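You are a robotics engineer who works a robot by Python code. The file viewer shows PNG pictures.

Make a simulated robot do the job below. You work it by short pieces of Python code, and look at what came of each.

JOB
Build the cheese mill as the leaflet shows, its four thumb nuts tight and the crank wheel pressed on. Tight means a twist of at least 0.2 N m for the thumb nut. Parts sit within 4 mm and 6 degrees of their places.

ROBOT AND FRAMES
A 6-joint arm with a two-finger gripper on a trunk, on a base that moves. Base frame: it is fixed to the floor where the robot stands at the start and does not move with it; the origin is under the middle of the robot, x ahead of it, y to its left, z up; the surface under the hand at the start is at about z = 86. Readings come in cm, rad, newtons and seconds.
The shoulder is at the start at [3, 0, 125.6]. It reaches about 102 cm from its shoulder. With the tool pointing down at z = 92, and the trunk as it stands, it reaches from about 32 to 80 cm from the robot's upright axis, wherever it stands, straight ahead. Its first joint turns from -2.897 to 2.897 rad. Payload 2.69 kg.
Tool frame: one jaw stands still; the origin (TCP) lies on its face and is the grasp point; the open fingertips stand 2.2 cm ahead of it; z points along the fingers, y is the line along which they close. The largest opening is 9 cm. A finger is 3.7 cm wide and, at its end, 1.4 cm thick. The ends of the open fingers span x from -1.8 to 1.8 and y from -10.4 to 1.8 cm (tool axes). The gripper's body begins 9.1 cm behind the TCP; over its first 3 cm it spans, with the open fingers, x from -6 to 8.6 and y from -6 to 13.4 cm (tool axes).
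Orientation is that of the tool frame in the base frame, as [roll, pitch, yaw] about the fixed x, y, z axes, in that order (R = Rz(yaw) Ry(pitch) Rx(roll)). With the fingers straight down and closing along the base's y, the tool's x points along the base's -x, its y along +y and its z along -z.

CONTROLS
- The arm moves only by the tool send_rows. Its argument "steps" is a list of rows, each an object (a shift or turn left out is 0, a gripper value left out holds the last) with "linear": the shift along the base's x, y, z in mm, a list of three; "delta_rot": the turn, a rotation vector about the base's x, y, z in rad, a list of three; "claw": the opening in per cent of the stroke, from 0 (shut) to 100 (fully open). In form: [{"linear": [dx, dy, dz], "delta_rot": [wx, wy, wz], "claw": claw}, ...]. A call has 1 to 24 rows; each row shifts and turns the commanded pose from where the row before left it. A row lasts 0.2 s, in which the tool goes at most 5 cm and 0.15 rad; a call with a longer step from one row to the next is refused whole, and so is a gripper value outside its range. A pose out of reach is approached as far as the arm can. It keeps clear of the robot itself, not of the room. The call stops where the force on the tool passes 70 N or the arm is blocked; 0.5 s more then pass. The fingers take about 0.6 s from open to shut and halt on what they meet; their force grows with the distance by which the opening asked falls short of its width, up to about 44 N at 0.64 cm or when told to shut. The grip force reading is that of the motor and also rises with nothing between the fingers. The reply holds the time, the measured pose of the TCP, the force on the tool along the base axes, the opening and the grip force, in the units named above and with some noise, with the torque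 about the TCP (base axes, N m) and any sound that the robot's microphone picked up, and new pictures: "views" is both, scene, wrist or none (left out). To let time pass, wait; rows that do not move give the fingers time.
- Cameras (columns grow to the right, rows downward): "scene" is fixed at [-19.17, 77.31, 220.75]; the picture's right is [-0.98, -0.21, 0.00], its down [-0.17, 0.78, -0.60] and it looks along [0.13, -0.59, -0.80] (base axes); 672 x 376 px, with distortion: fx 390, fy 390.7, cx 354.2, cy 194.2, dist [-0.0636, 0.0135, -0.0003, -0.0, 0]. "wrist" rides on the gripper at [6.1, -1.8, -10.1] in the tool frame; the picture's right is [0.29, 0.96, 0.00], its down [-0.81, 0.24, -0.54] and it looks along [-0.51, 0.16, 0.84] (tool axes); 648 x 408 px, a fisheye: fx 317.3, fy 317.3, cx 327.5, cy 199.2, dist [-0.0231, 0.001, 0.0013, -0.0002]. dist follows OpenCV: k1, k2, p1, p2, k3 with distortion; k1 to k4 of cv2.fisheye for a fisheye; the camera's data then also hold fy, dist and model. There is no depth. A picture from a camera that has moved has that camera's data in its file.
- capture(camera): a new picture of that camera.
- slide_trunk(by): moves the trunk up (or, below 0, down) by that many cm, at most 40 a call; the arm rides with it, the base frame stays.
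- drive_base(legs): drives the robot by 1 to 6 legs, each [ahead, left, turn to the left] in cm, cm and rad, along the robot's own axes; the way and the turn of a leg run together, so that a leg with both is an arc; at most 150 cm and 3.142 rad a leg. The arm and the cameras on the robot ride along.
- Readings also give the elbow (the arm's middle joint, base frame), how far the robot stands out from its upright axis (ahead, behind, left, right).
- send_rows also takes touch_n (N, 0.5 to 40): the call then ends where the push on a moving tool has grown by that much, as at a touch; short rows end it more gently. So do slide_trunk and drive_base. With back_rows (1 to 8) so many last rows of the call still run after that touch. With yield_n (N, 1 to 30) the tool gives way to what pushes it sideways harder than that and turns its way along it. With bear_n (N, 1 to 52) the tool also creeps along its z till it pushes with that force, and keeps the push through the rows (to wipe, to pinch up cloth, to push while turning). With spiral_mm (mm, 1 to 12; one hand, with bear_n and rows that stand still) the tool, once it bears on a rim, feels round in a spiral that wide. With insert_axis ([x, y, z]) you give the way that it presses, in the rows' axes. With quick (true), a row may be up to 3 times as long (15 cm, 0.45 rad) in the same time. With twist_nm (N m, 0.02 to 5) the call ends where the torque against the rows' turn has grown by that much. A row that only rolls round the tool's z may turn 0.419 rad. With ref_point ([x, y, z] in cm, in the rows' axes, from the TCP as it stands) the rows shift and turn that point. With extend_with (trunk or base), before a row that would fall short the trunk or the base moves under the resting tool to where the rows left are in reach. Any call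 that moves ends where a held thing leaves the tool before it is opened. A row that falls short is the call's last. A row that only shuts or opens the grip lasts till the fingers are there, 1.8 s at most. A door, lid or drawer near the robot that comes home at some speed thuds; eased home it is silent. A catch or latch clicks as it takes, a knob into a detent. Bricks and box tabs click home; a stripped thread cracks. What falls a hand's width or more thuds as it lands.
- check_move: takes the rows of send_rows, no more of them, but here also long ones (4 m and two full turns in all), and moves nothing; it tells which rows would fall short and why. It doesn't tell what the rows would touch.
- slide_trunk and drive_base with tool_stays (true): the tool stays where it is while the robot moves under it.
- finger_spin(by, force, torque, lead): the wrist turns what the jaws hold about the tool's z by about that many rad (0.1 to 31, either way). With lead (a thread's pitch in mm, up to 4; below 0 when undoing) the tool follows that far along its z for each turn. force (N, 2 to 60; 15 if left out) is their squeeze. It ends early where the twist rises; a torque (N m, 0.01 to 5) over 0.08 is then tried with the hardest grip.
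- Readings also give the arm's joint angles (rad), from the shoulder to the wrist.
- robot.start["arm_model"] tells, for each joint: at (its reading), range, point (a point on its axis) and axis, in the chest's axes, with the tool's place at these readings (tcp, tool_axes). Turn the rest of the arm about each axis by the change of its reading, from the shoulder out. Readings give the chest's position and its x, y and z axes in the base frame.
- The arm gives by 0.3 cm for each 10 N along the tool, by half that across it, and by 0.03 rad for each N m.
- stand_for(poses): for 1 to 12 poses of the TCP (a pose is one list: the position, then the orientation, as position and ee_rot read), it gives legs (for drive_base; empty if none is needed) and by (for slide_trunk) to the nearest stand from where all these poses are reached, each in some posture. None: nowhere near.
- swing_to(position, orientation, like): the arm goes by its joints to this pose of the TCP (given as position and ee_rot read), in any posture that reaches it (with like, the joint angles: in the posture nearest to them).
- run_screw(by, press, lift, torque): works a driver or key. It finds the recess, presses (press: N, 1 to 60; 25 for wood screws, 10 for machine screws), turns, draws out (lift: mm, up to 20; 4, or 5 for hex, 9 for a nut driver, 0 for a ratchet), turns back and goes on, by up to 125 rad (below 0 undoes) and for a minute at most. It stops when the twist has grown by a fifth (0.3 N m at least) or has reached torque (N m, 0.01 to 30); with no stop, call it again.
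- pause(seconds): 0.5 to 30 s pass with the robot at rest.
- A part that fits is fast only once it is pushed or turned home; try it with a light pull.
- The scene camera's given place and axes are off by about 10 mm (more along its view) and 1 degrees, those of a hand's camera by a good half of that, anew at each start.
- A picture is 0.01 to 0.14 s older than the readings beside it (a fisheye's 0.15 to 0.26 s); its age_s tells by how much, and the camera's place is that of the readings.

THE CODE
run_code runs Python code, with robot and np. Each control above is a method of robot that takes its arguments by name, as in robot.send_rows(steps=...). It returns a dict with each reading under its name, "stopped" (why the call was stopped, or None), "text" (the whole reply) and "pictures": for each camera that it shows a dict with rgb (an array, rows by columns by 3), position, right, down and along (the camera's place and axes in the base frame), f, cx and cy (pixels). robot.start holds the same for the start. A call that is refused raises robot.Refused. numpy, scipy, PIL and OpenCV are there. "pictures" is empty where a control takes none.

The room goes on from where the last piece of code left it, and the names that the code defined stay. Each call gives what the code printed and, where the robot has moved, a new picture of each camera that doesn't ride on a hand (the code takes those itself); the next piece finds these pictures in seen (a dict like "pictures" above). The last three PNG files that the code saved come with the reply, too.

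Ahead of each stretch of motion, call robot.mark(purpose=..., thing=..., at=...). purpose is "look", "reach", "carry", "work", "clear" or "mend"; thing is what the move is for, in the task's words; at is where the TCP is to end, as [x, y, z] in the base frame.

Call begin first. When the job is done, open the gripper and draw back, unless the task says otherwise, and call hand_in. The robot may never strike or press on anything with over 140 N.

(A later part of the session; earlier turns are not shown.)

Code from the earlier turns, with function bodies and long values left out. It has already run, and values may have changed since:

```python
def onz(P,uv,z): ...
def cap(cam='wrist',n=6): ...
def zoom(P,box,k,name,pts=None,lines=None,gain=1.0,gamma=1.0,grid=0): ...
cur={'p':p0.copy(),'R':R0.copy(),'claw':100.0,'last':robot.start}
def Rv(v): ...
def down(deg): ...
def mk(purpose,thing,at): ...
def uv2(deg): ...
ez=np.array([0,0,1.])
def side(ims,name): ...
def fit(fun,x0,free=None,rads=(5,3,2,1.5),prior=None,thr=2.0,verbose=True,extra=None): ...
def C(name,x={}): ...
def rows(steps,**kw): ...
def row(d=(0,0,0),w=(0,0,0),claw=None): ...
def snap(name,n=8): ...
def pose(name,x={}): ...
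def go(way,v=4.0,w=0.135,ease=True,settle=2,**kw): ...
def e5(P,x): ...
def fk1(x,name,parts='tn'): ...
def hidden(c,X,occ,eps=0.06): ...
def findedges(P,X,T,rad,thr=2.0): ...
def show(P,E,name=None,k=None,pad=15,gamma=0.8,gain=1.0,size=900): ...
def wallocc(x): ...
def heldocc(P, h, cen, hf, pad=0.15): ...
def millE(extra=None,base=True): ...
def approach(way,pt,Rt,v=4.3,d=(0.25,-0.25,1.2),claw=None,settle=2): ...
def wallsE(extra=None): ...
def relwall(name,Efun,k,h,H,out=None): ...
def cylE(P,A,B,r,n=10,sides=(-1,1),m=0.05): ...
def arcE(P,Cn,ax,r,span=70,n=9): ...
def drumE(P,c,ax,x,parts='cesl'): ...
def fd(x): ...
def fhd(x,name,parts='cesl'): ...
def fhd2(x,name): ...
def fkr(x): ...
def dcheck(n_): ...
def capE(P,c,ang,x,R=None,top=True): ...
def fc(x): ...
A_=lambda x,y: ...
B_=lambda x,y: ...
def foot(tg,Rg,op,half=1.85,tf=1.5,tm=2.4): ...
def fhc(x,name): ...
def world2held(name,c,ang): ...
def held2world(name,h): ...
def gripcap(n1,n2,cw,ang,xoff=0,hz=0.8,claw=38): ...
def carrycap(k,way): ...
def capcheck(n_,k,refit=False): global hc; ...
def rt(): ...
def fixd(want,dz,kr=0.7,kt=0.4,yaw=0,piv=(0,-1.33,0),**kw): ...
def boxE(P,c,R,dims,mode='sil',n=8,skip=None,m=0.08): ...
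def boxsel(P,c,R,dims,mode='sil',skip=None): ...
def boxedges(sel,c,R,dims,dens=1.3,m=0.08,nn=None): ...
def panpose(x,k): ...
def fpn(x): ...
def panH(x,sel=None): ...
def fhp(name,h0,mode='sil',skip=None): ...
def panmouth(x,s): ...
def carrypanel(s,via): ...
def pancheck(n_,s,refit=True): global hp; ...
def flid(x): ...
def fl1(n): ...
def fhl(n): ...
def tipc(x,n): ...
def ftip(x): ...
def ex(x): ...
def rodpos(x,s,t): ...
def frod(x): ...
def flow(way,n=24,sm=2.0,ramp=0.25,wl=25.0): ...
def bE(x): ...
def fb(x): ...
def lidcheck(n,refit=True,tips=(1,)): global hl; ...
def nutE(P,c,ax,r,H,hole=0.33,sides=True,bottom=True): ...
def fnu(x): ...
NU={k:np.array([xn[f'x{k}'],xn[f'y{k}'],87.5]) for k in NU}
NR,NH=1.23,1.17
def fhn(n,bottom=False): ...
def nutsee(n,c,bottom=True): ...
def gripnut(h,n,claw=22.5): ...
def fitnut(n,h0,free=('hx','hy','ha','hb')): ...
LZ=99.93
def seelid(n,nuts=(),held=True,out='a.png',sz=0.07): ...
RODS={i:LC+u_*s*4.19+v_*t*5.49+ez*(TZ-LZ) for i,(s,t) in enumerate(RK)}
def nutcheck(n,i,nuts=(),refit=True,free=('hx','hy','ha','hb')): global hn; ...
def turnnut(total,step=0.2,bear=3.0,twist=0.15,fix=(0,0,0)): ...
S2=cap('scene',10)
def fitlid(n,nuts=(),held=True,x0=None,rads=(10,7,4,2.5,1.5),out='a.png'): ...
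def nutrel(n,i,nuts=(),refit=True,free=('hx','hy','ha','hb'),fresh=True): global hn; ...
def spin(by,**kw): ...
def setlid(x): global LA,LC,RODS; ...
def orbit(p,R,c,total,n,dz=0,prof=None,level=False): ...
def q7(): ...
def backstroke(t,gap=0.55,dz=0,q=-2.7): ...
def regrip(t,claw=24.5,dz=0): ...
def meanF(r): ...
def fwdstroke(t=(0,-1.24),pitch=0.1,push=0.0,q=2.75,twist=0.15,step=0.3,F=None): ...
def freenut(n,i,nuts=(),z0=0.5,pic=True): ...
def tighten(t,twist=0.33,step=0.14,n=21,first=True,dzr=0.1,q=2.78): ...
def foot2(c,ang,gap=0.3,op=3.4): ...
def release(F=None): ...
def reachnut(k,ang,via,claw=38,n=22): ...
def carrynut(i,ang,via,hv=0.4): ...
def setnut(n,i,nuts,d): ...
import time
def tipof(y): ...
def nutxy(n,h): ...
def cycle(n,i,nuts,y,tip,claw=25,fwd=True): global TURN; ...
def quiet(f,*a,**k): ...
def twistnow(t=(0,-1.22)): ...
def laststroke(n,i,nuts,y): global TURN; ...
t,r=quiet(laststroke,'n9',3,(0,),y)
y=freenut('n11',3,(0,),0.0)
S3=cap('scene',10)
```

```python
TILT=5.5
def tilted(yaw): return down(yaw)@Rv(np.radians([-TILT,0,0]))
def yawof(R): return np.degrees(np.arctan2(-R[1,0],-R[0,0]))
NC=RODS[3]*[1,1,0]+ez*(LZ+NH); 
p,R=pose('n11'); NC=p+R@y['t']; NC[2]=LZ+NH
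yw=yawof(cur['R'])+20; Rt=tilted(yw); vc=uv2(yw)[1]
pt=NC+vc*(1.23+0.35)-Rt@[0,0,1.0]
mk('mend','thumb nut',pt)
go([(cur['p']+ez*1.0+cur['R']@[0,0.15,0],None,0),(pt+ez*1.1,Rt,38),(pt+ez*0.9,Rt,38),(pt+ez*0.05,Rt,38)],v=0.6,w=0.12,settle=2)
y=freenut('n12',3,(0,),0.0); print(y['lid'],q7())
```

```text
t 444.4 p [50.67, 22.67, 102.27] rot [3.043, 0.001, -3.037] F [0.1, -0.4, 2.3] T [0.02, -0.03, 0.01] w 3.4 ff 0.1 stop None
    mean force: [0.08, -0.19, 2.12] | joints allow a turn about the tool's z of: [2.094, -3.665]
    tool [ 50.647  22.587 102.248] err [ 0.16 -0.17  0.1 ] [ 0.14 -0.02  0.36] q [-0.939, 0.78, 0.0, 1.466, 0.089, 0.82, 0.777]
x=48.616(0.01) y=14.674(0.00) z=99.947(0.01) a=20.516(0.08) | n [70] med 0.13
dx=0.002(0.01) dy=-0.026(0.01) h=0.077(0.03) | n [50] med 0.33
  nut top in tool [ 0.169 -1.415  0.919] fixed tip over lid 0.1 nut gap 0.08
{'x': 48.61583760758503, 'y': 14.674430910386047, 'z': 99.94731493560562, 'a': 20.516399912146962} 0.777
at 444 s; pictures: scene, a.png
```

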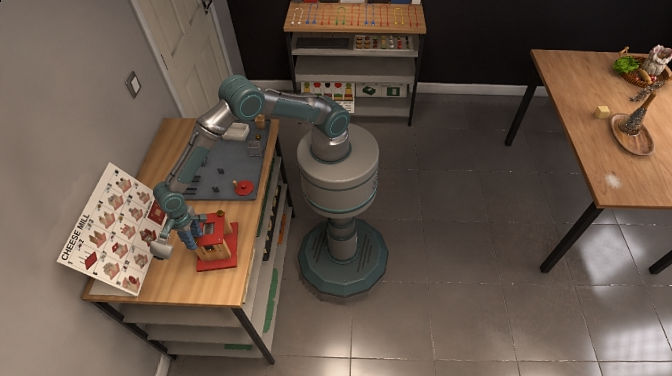

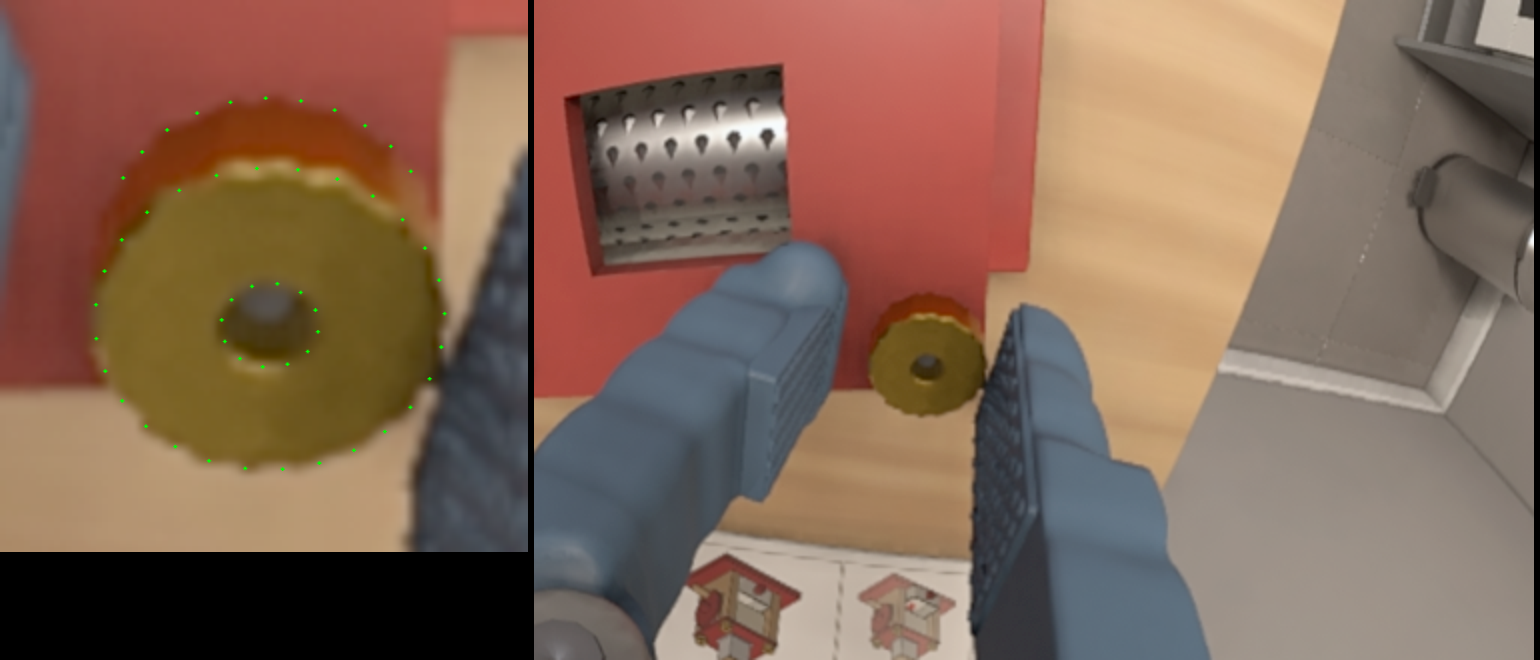

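```python
def flatshift(tx,ty):
    u,v=uv2(yawof(cur['R'])); return -u*tx+v*ty
d=flatshift(0.13,-0.17)+ez*0.11
r=rows([row(d*0.7),row(d*0.3,claw=31.5),row(claw=0),row(),row()])
y=freenut('n13',3,(0,),0.0)
def tighten2(t,tot,step=0.07,twist=0.42):
    p,R=cur['p'],cur['R']; c=p+R@t; q0=q7(); F=meanF(cur['last']); n=int(np.ceil(tot/step))
    st,_,_=orbit(p,R,c,tot,n,dz=-0.1*tot/2/np.pi); d=np.array([F[0],F[1],0])/45; st[0]=dict(st[0],linear=[float(a+b*10) for a,b in zip(st[0]['linear'],d)])
    r=rows(st+[row(),row()],twist_nm=twist); F=meanF(r); T=(np.array(r['ft_torque'])-np.cross(cur['R']@t/100,F))[2]
    print('    turned',round(q7()-q0,3),'q7',q7(),'twist about nut',round(T,3)); return r,T
tn=np.array([y['t'][0],-1.23,1.0]); r,T=tighten2(tn,0.25,0.05)
```

```text
t 446.0 p [50.5, 22.45, 102.35] rot [3.046, -0.003, -3.035] F [0.2, -4.5, -0.2] T [0.19, 0.0, 0.02] w 2.38 ff 44.2 stop None
    mean force: [-0.55, -4.43, 0.0] | joints allow a turn about the tool's z of: [2.094, -3.665]
    tool [ 50.554  22.361 102.273]
x=48.634(0.01) y=14.696(0.00) z=99.955(0.01) a=20.582(0.08) | n [74] med 0.11
dx=-0.004(0.01) dy=-0.024(0.01) h=0.086(0.03) | n [41] med 0.22
  nut top in tool [ 0.043 -1.176  0.952] fixed tip over lid 0.12 nut gap 0.09
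t 448.7 p [50.87, 22.39, 102.26] rot [3.049, 0.004, 3.005] F [3.4, 0.7, -0.6] T [0.0, -0.03, 0.29] w 2.38 ff 43.9 stop None
    mean force: [3.86, 0.59, 0.03] | joints allow a turn about the tool's z of: [1.92, -4.014]
    tool [ 50.828  22.323 102.249]
    turned 0.272 q7 1.045 twist about nut 0.248
at 449 s; pictures: scene, a.png
```

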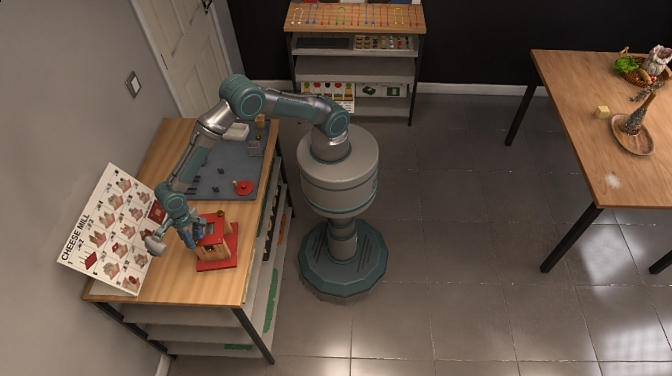

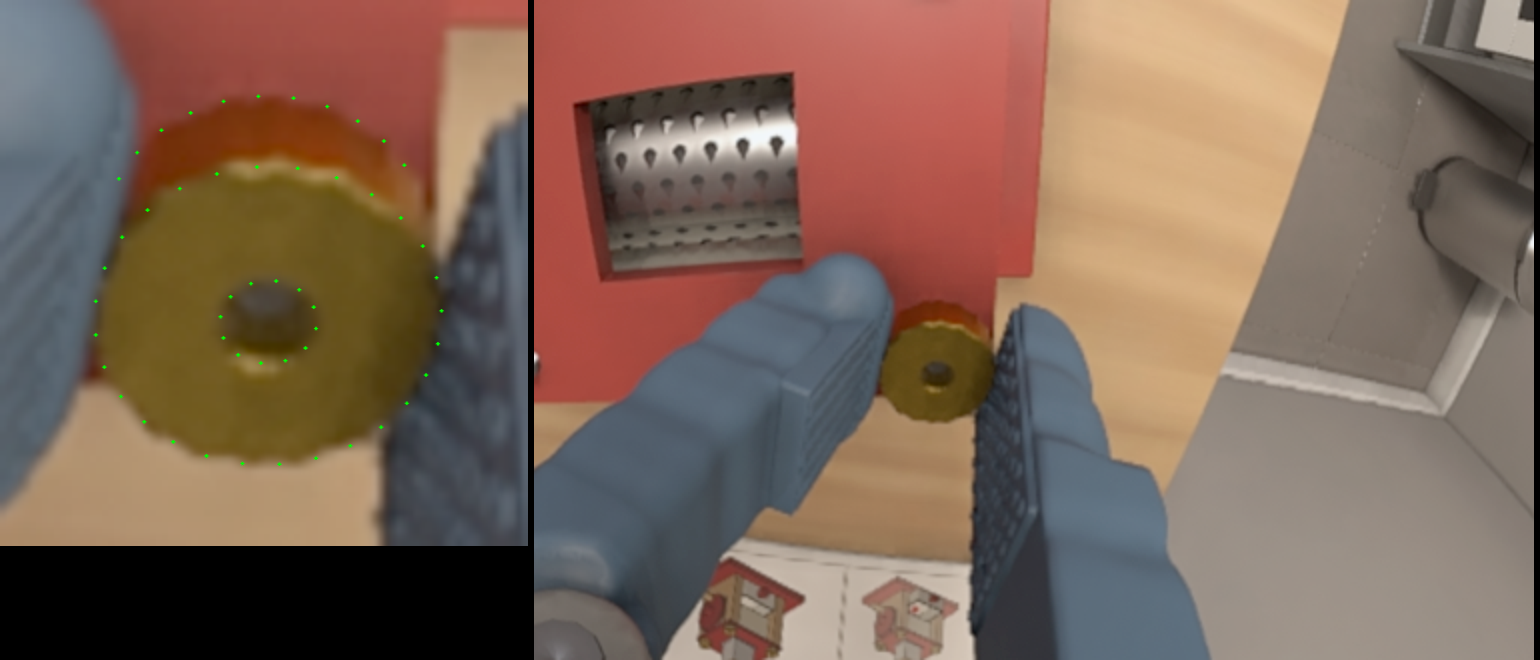

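```python
r,T=tighten2(tn,0.35,0.06,twist=0.25)
y=freenut('n14',3,(0,),0.0); print(y['lid'])
```

```text
t 452.0 p [51.2, 22.08, 102.33] rot [3.049, -0.001, 2.652] F [-0.1, -3.5, 1.8] T [-0.03, -0.06, 0.31] w 2.38 ff 43.9 stop None
    mean force: [-0.52, -3.03, 1.19] | joints allow a turn about the tool's z of: [1.571, -4.363]
    tool [ 51.139  22.147 102.289]
    turned 0.383 q7 1.428 twist about nut 0.298
x=48.583(0.00) y=14.611(0.01) z=99.990(0.01) a=20.311(0.07) | n [64] med 0.17
dx=-0.006(0.02) dy=-0.025(0.01) h=0.030(0.03) | n [42] med 0.32
  nut top in tool [ 0.026 -1.196  0.992] fixed tip over lid 0.1 nut gap 0.03
{'x': 48.58301605439678, 'y': 14.611493967677877, 'z': 99.99037864131978, 'a': 20.31136703725102}
at 452 s; pictures: scene, a.png
```

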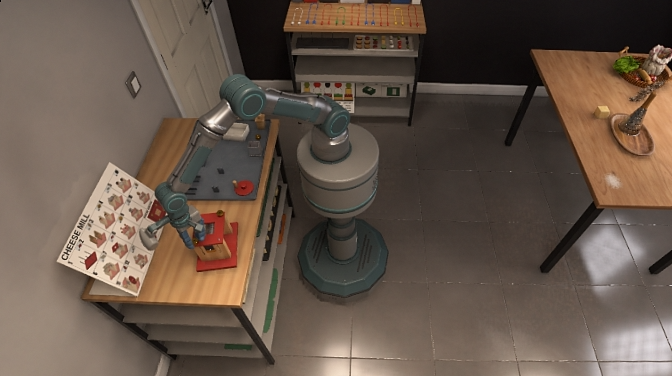

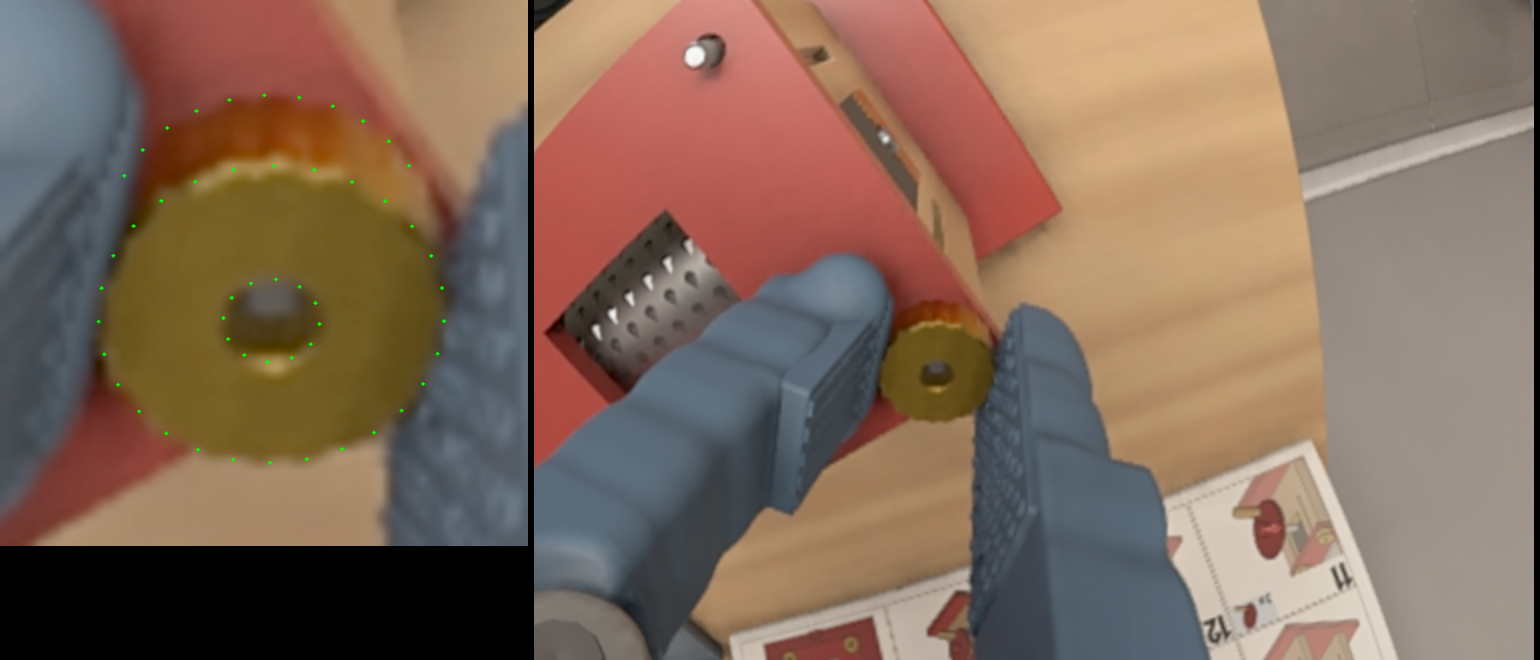

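```python
r,T=tighten2(tn,0.42,0.07,twist=0.25)
```

```text
t 454.6 p [51.48, 21.89, 102.33] rot [3.046, -0.002, 2.23] F [0.2, 0.9, 2.7] T [0.05, -0.03, 0.24] w 2.45 ff 43.6 stop None
    mean force: [0.05, 1.24, 2.18] | joints allow a turn about the tool's z of: [1.047, -4.887]
    tool [ 51.485  21.854 102.273]
    turned 0.466 q7 1.894 twist about nut 0.251
at 455 s; pictures: scene
```

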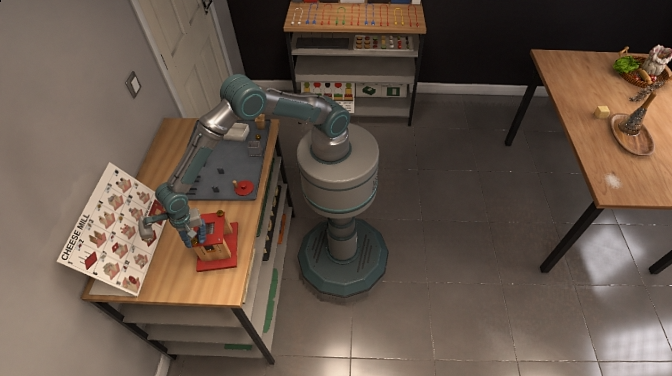

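```python
y=freenut('n15',3,(0,),0.0); print(y['lid'])
side([zoom(C(n),(268,145,338,215),8,None,gamma=0.7) for n in ('n13','n14','n15')],'b.png')
```

```text
x=48.530(0.00) y=14.624(0.01) z=99.903(0.01) a=20.241(0.06) | n [70] med 0.15
dx=0.016(0.01) dy=0.020(0.01) h=0.074(0.03) | n [42] med 0.31
  nut top in tool [ 0.073 -1.193  1.016] fixed tip over lid 0.17 nut gap 0.07
{'x': 48.53043273031093, 'y': 14.623714100607371, 'z': 99.90255440275673, 'a': 20.241438831496172}
at 455 s; pictures: a.png, b.png
```

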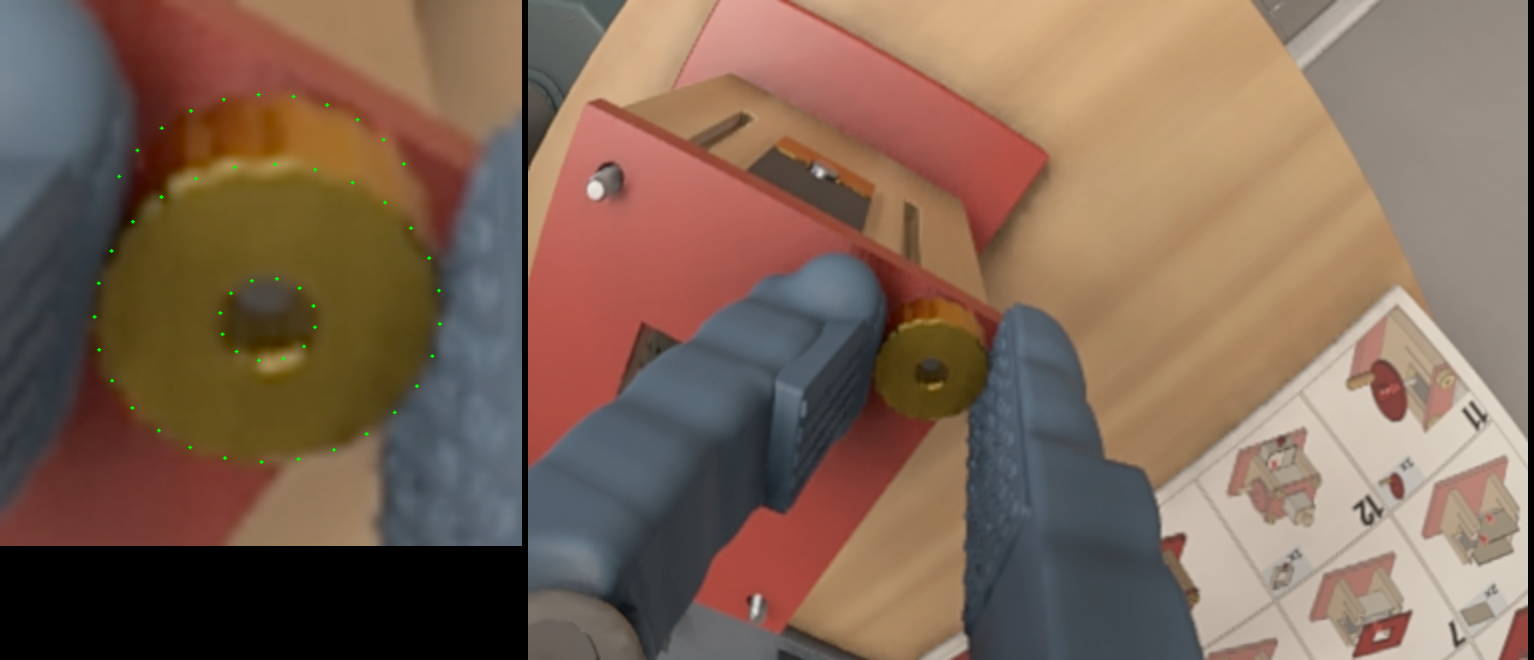

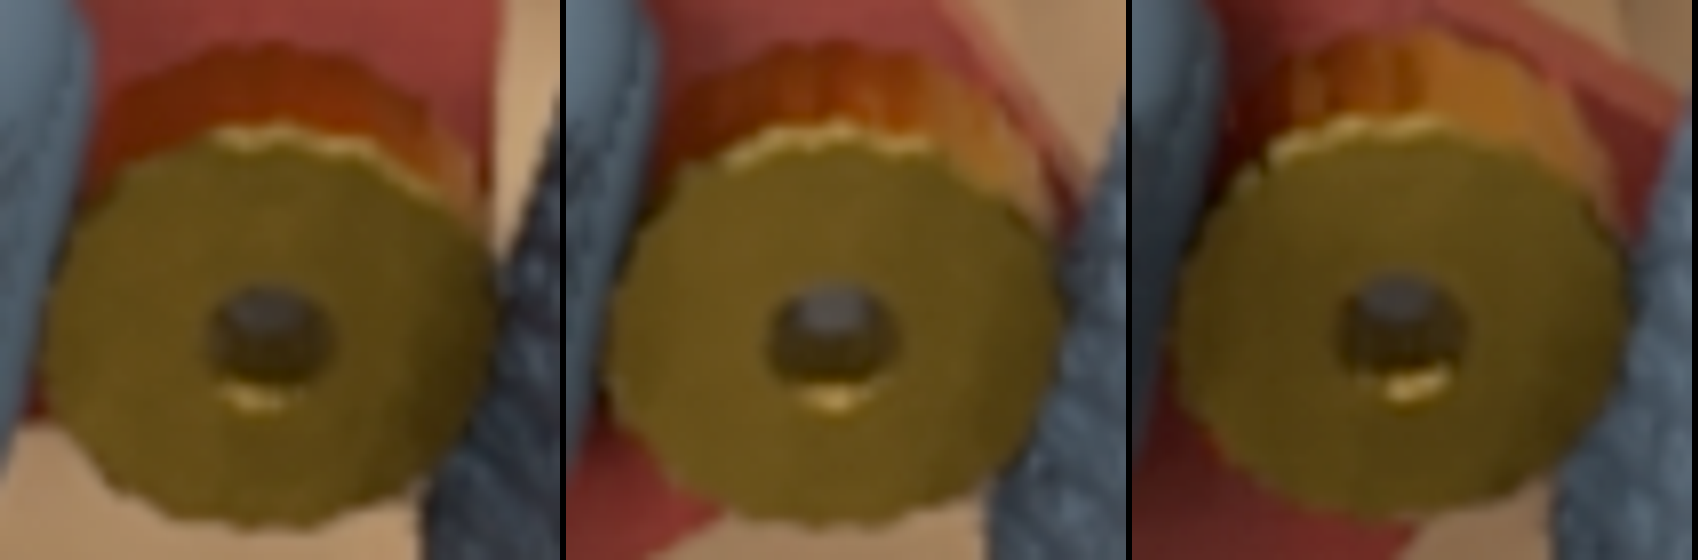

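```python
rows(release()); p=cur['p']
r=reachnut(3,102,[(p+[1,-3,2.5],down(-42),38),(p+[8,-18,3.0],down(5),38),(NU[3]+[-6,11,12],down(88),38)])
h=nutsee('o1',NU[3])
```

```text
t 456.6 p [51.72, 21.95, 103.85] rot [3.042, 0.005, 2.222] F [-0.8, -0.5, 0.1] T [-0.01, 0.0, 0.01] w 3.36 ff 0.1 stop None
    joints allow a turn about the tool's z of: [1.047, -4.887]
    tool [ 51.757  21.989 103.834]
flow max step 4.46 max turn 0.221
every row is in reach True
t 462.2 p [82.02, -49.7, 91.11] rot [-3.139, -0.004, -1.361] F [0.4, -0.2, -0.4] T [-0.03, 0.01, 0.02] w 3.36 ff 0.1 stop None
    mean force: [0.05, -0.01, -0.14] | joints allow a turn about the tool's z of: [5.061, -0.873]
    tool [ 82.081 -49.667  91.05 ]
hx=0.176(0.02) hy=-1.743(0.01) hz=3.551(0.04) | n [50] med 0.33
at 462 s; pictures: scene, a.png
```

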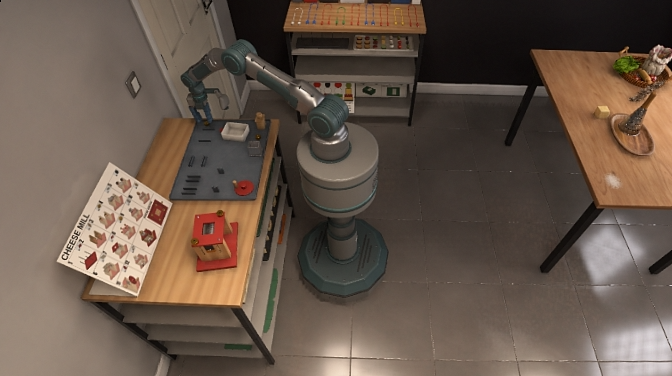

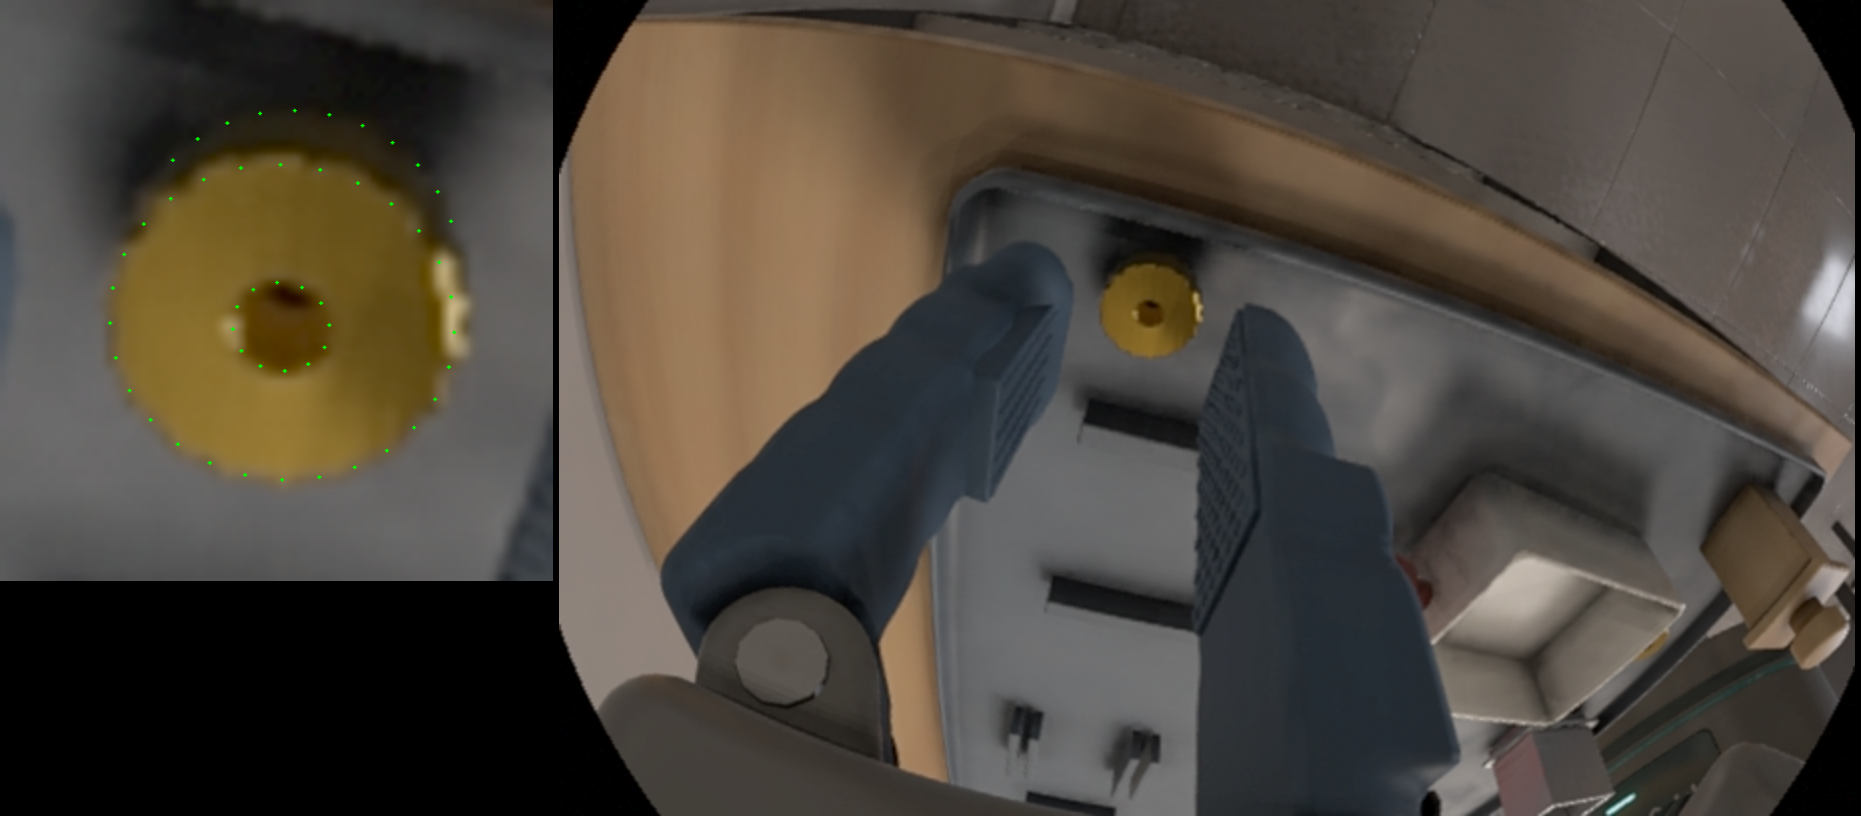

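```python
P=C('o1'); p,R=pose('o1')
zoom(P,(180,70,360,200),6,'b.png',gamma=0.6)
K=np.array([R.T@(onz(P,np.array([[(a-559)/2,b/2]]),z)[0]-p) for a,b,z in ((1080,207,87.9),(1260,258,87.9),(962,260,87.9),(1080,186,87.9),(945,260,87.9))])-[h['hx'],h['hy']+NR+0.08,0]; print(K)
assert K[0,0]>2.55 and K[2,1]<-5.5
hn=gripnut(h,'o2')
```

```text
[[ 2.331 -3.494  3.164]
 [ 2.275  0.819  3.158]
 [ 0.339 -6.132  3.16 ]
 [ 2.818 -3.605  3.166]
 [ 0.234 -6.586  3.161]]
Traceback (most recent call last):
  File "code195", line 4, in <module>
    assert K[0,0]>2.55 and K[2,1]<-5.5
           ^^^^^^^^^^^^^^^^^^^^^^^^^^^
AssertionError
at 462 s; pictures: b.png
```

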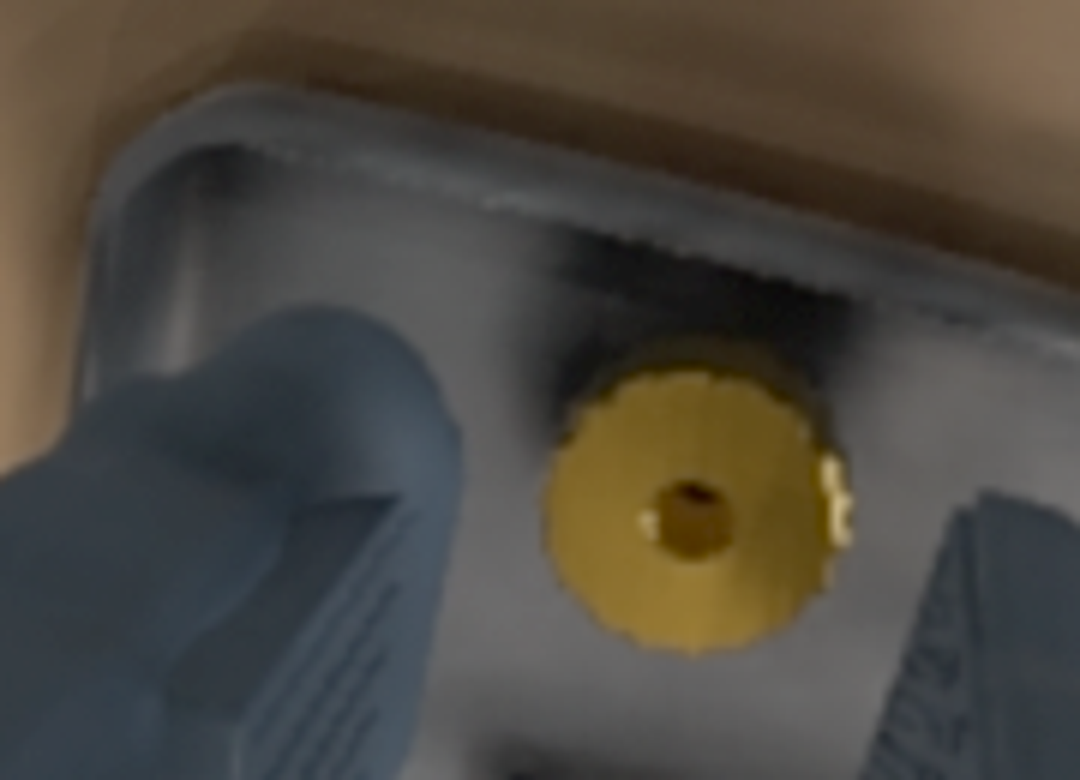

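```python
def gripnut(h,n,claw=22.5,xo=0.0):
    R=cur['R']; d=R@[h['hx']-xo,h['hy']+NR+0.08,0]; D=h['hz']-(2.2-NH)
    r=rows([row(d*0.55-ez*D*0.2,claw=34),row(d*0.45-ez*D*0.2),row(-ez*D*0.23),row(-ez*D*0.22)]+[row(-ez*0.15)]*5,touch_n=2.5)
    assert r['stopped'] and cur['p'][2]<88.75
    r=rows([row(-ez*0.04,claw=29),row(claw=claw),row(),row(ez*0.3),row(ez*0.5),row(),row()])
    P=snap(n); hn=fit(fhn(n,True),dict(hx=xo,hy=-NR+0.04,hz=1.03,ha=0,hb=0,hc=0),['hx','hy','hz','ha','hb'],rads=(6,4,2,1.5),prior={'ha':(0,1),'hb':(0,1)})
    side([show(*fhn(n,True)(hn)[0],size=600,gamma=0.6),zoom(P,(200,80,420,260),4,None,gamma=0.7)],'a.png'); return hn
hn=gripnut(h,'o2',xo=0.45)
```

```text
t 463.7 p [82.49, -49.36, 89.76] rot [-3.141, 0.001, -1.359] F [0.3, 0.7, -0.6] T [-0.01, 0.01, 0.04] w 3.09 ff 0.0 stop stopped in row 4: the force on the tool changed by as much as was asked; the commanded pose now lies on the row's line, as far along as the tool got
    joints allow a turn about the tool's z of: [5.061, -0.873] | stopped in row 4: the force on the tool changed by as much as was asked; the commanded pose now lies on the row's line, as far along as the tool got
    tool [ 82.52  -49.329  89.736]
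Traceback (most recent call last):
  File "code196", line 8, in <module>
    hn=gripnut(h,'o2',xo=0.45)
  File "code196", line 4, in gripnut
    assert r['stopped'] and cur['p'][2]<88.75
           ^^^^^^^^^^^^^^^^^^^^^^^^^^^^^^^^^^
AssertionError
at 464 s; pictures: scene
```

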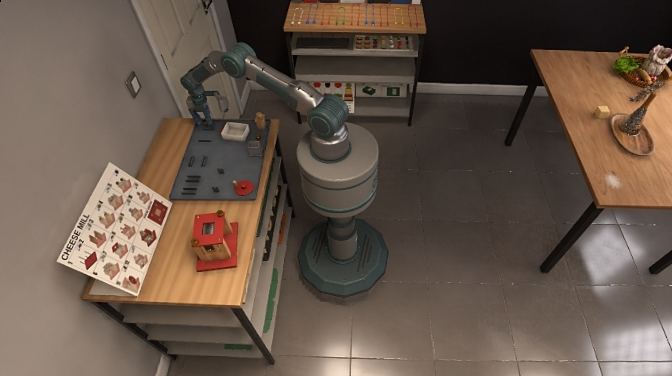

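```python
time.sleep(0.3); h=nutsee('o3',NU[3])
```

```text
hx=0.485(0.02) hy=-1.279(0.01) hz=2.229(0.03) | n [48] med 0.29
at 464 s; pictures: a.png
```

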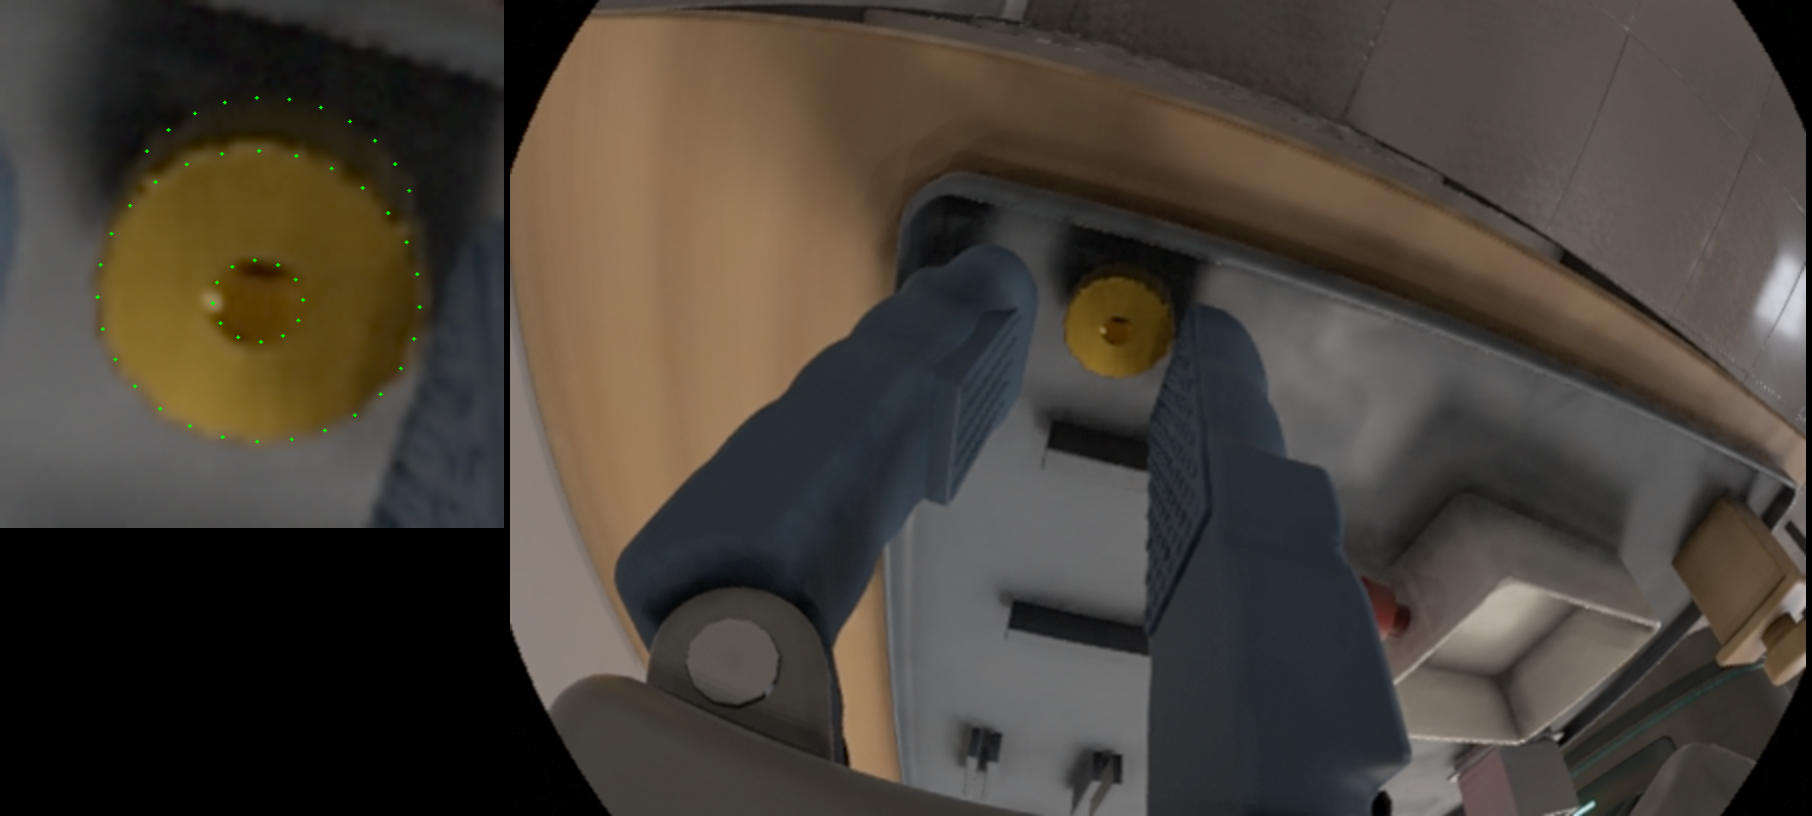

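```python
R=cur['R']
r=rows([row(R@[0,0.16,0]+ez*0.03),row(-ez*0.4),row(-ez*0.45)]+[row(-ez*0.15)]*6,touch_n=2.5)
assert r['stopped'] and cur['p'][2]<88.75
def closenut(n,xo,claw=22.5,dy=0.08):
    r=rows([row(-ez*0.04+cur['R']@[0,-dy,0],claw=29),row(claw=claw),row(),row(ez*0.3),row(ez*0.5),row(),row()])
    P=snap(n); hn=fit(fhn(n,True),dict(hx=xo,hy=-NR+0.04,hz=1.03,ha=0,hb=0,hc=0),['hx','hy','hz','ha','hb'],rads=(6,4,2,1.5),prior={'ha':(0,1),'hb':(0,1)})
    side([show(*fhn(n,True)(hn)[0],size=600,gamma=0.6),zoom(P,(200,80,420,260),4,None,gamma=0.7)],'a.png'); return hn
hn=closenut('o4',0.45)
```

```text
t 465.8 p [82.27, -49.48, 88.74] rot [-3.141, 0.001, -1.359] F [-1.3, 0.0, 9.0] T [0.0, -0.05, -0.03] w 3.09 ff 0.1 stop stopped in row 8: the force on the tool changed by as much as was asked; the commanded pose now lies on the row's line, as far along as the tool got
    joints allow a turn about the tool's z of: [5.061, -0.873] | stopped in row 8: the force on the tool changed by as much as was asked; the commanded pose now lies on the row's line, as far along as the tool got
    tool [ 82.312 -49.335  88.653]
t 467.9 p [82.56, -49.24, 89.37] rot [3.139, 0.001, -1.362] F [0.4, -0.2, 0.3] T [0.0, 0.0, 0.03] w 2.46 ff 28.7 stop None
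    mean force: [-0.23, 0.22, 0.06] | joints allow a turn about the tool's z of: [5.061, -0.873]
    tool [ 82.563 -49.249  89.378]
hx=0.591(0.02) hy=-1.269(0.01) hz=0.915(0.04) ha=-1.336(0.64) hb=-0.045(0.50) | n [43] med 0.22
at 468 s; pictures: scene, a.png
```

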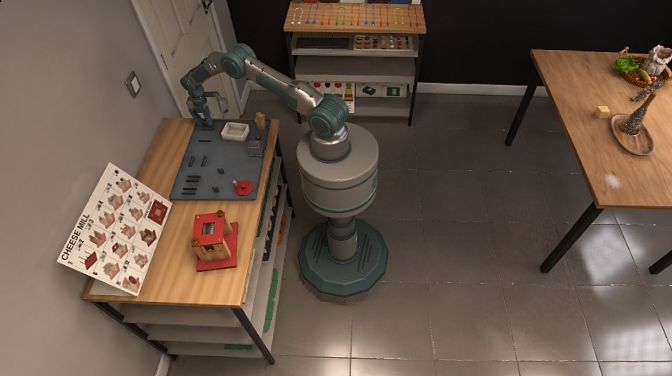

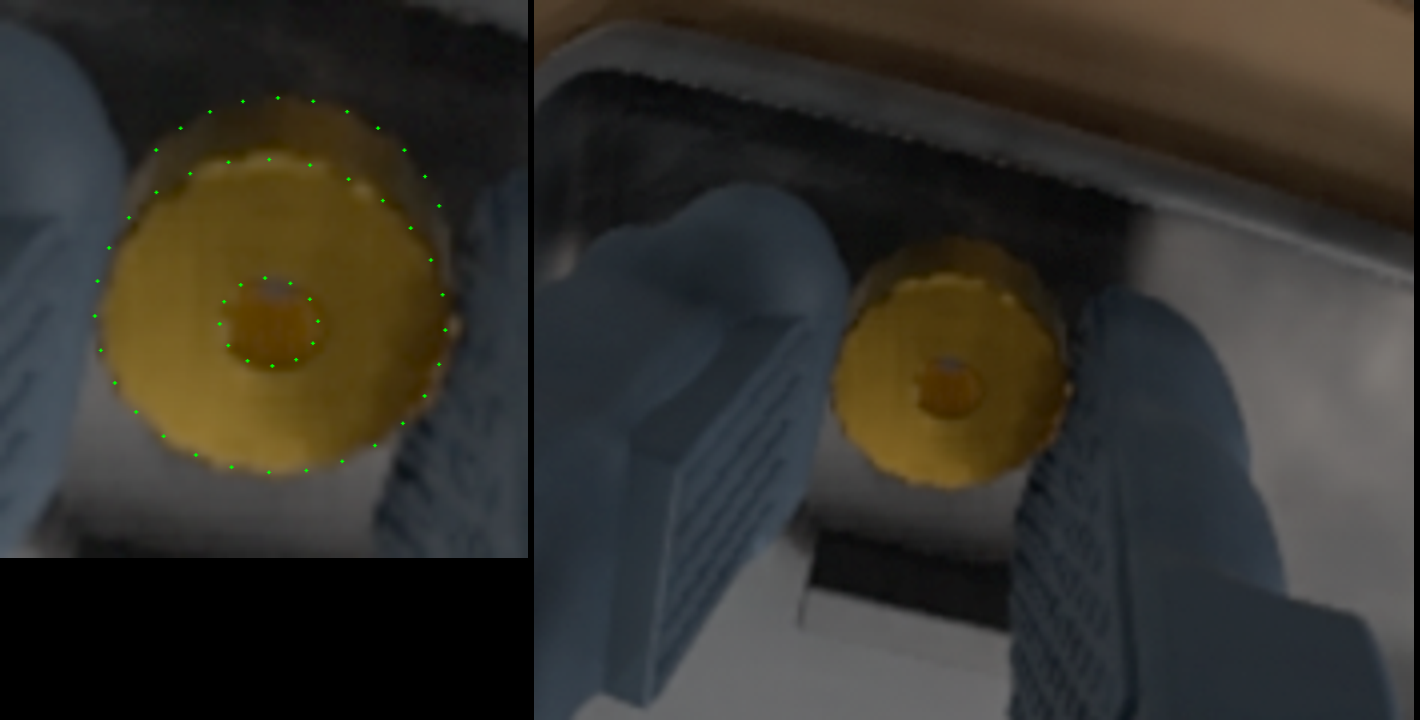

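```python
hn,_=fitnut('o4',dict(hn,hz=1.12,hx=0.47,ha=0))
setlid(dict(x=48.57,y=14.64,a=20.6))
p=cur['p']
r=carrynut(2,211,[(p+[-0.2,0.3,4.5],down(105)),(p+[-10,17,15.5],down(135))])
d=nutrel('o5',2,(0,3))
```

```text
hx=0.486(0.01) hy=-1.254(0.01) ha=-0.788(0.55) hb=-0.067(0.47) r=1.253(0.01) | n [43] med 0.27
flow max step 4.11 max turn 0.097
every row is in reach False
t 473.8 p [42.79, 16.81, 104.24] rot [-3.134, -0.002, 0.538] F [-0.3, -0.8, -0.3] T [-0.02, 0.03, -0.01] w 2.46 ff 27.8 stop None
    joints allow a turn about the tool's z of: [5.585, -0.349]
    tool [ 42.806  16.853 104.243]
t 475.0 p [43.26, 16.89, 103.51] rot [-3.134, -0.002, 0.538] F [-0.5, -0.6, -0.5] T [0.0, 0.01, -0.01] w 2.46 ff 28.1 stop None
    mean force: [-0.44, 0.02, -0.26] | joints allow a turn about the tool's z of: [5.585, -0.349]
    tool [ 43.176  16.941 103.432]
[ 0.19  -0.019  0.112] [-1.012, 0.618, 0.0, 1.742, 0.007, 0.773, -2.67]
hx=0.464(0.01) hy=-1.225(0.01) ha=0.591(0.52) hb=0.429(0.43) r=1.239(0.00) | n [51] med 0.23
x=48.519(0.00) y=14.545(0.01) z=99.923(0.01) a=20.367(0.08) | n [97] med 0.14
nut bottom - lid hole [0.262 0.026 1.228] axis lean [ 0.063 -1.098] tool lean [ 0.128 -0.371]
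at 475 s; pictures: scene, a.png
```

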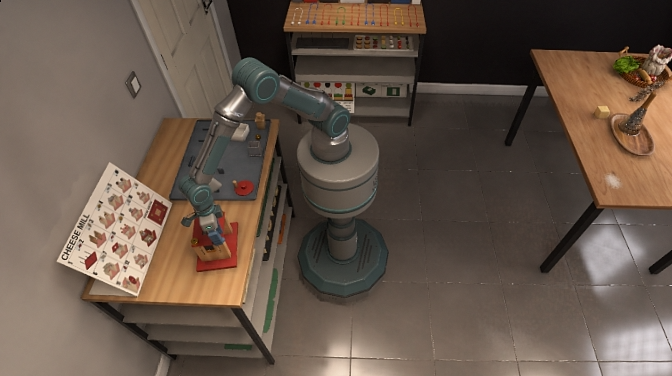

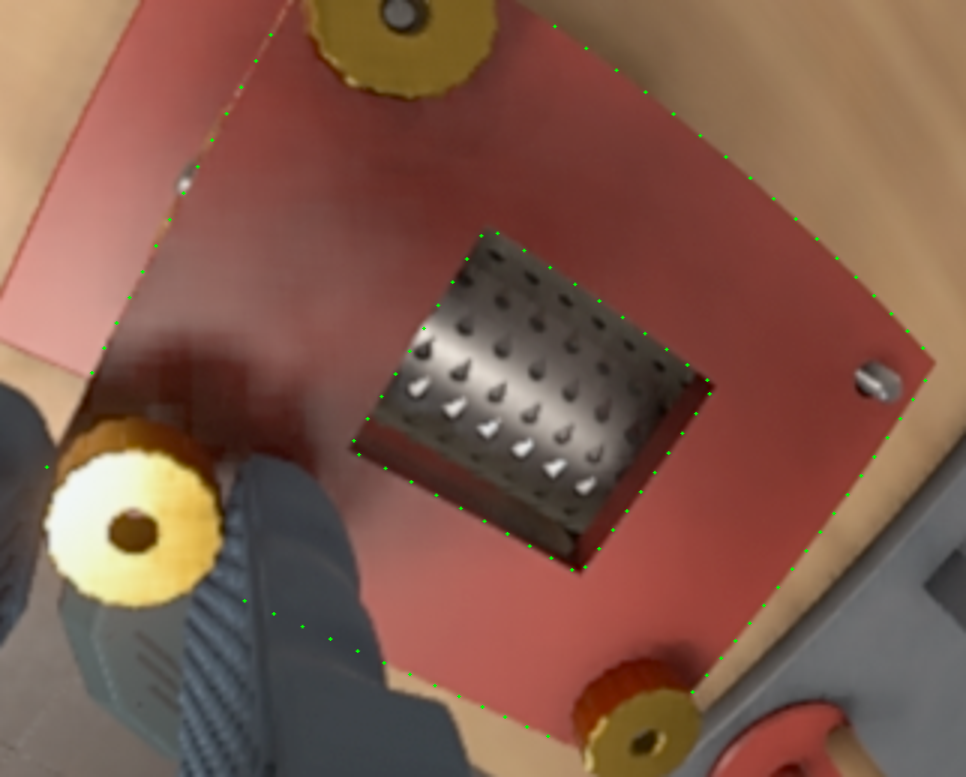

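```python
d=setnut('o6',2,(0,3),d); print(cur['p'])
```

```text
t 476.8 p [42.82, 16.88, 102.94] rot [-3.135, -0.003, 0.538] F [1.4, -1.4, 0.4] T [-0.01, -0.07, -0.02] w 2.46 ff 28.1 stop stopped in row 6: the force on the tool changed by as much as was asked; the commanded pose now lies on the row's line, as far along as the tool got
    joints allow a turn about the tool's z of: [5.585, -0.349] | stopped in row 6: the force on the tool changed by as much as was asked; the commanded pose now lies on the row's line, as far along as the tool got
    tool [ 42.813  16.966 102.913]
went [-0.362  0.025 -0.52 ]
hx=0.465(0.01) hy=-1.224(0.01) ha=0.630(0.52) hb=0.343(0.45) r=1.239(0.00) | n [51] med 0.21
x=48.455(0.00) y=14.614(0.01) z=99.972(0.01) a=20.470(0.08) | n [97] med 0.12
nut bottom - lid hole [-0.024 -0.008  0.659] axis lean [-0.004 -1.084] tool lean [-0.033 -0.367]
[ 42.813  16.966 102.913]
at 477 s; pictures: scene, a.png
```

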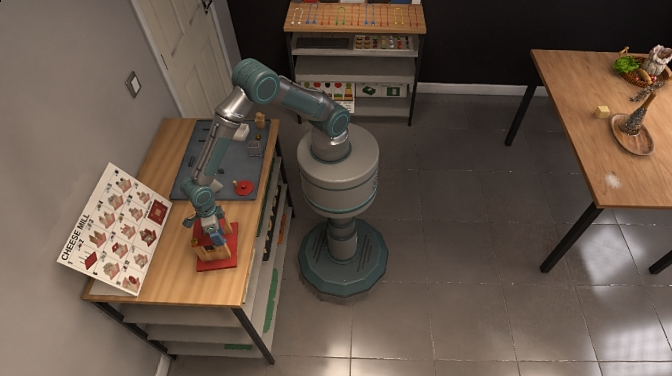

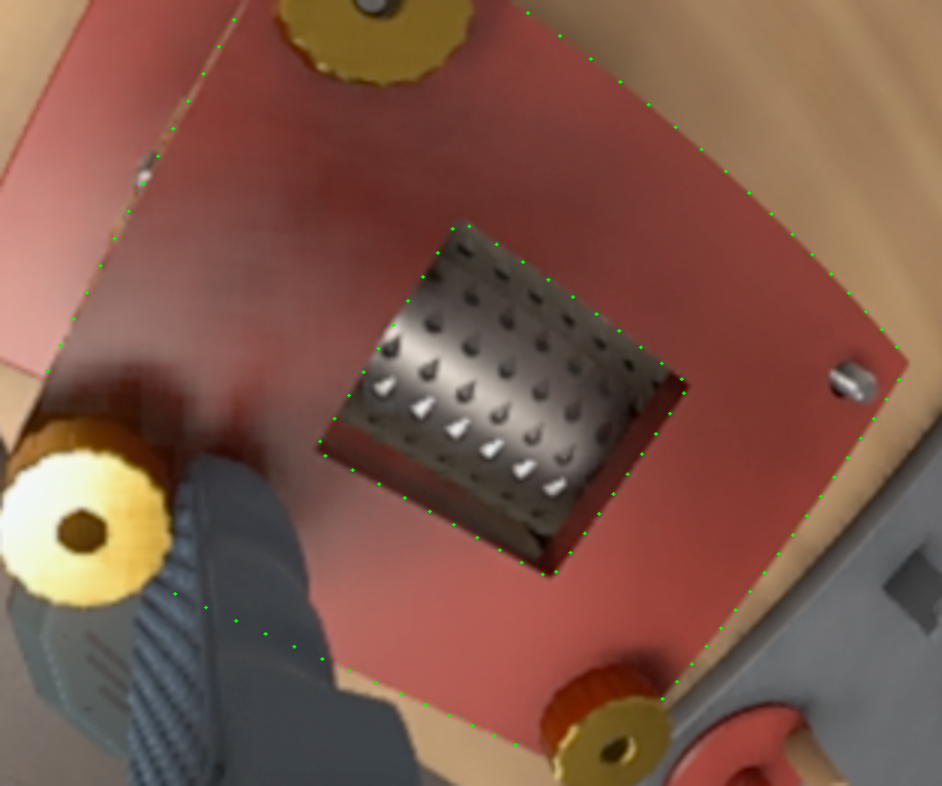

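```python
p0=cur['p'].copy()
r=rows([row([0.07,-0.03,0.02]),row([0.04,-0.01,-0.03])]+[row(-ez*0.12)]*6,touch_n=3.5); time.sleep(0.3)
print(cur['p']-p0); d=nutrel('o7',2,(0,3))
```

```text
t 478.8 p [43.0, 16.83, 102.7] rot [-3.14, -0.002, 0.546] F [-0.3, -0.1, -1.2] T [-0.07, -0.1, 0.0] w 2.46 ff 28.0 stop stopped in row 7: the force on the tool changed by as much as was asked; the commanded pose now lies on the row's line, as far along as the tool got
    joints allow a turn about the tool's z of: [5.585, -0.349] | stopped in row 7: the force on the tool changed by as much as was asked; the commanded pose now lies on the row's line, as far along as the tool got
    tool [ 42.931  16.878 102.63 ]
[ 0.118 -0.089 -0.282]
hx=0.472(0.01) hy=-1.233(0.00) ha=0.695(0.52) hb=0.035(0.43) r=1.235(0.00) | n [51] med 0.21
x=48.478(0.00) y=14.557(0.01) z=99.882(0.01) a=20.477(0.08) | n [94] med 0.13
nut bottom - lid hole [ 0.057 -0.039  0.462] axis lean [ 0.279 -0.772] tool lean [-0.053 -0.16 ]
at 479 s; pictures: scene, a.png
```

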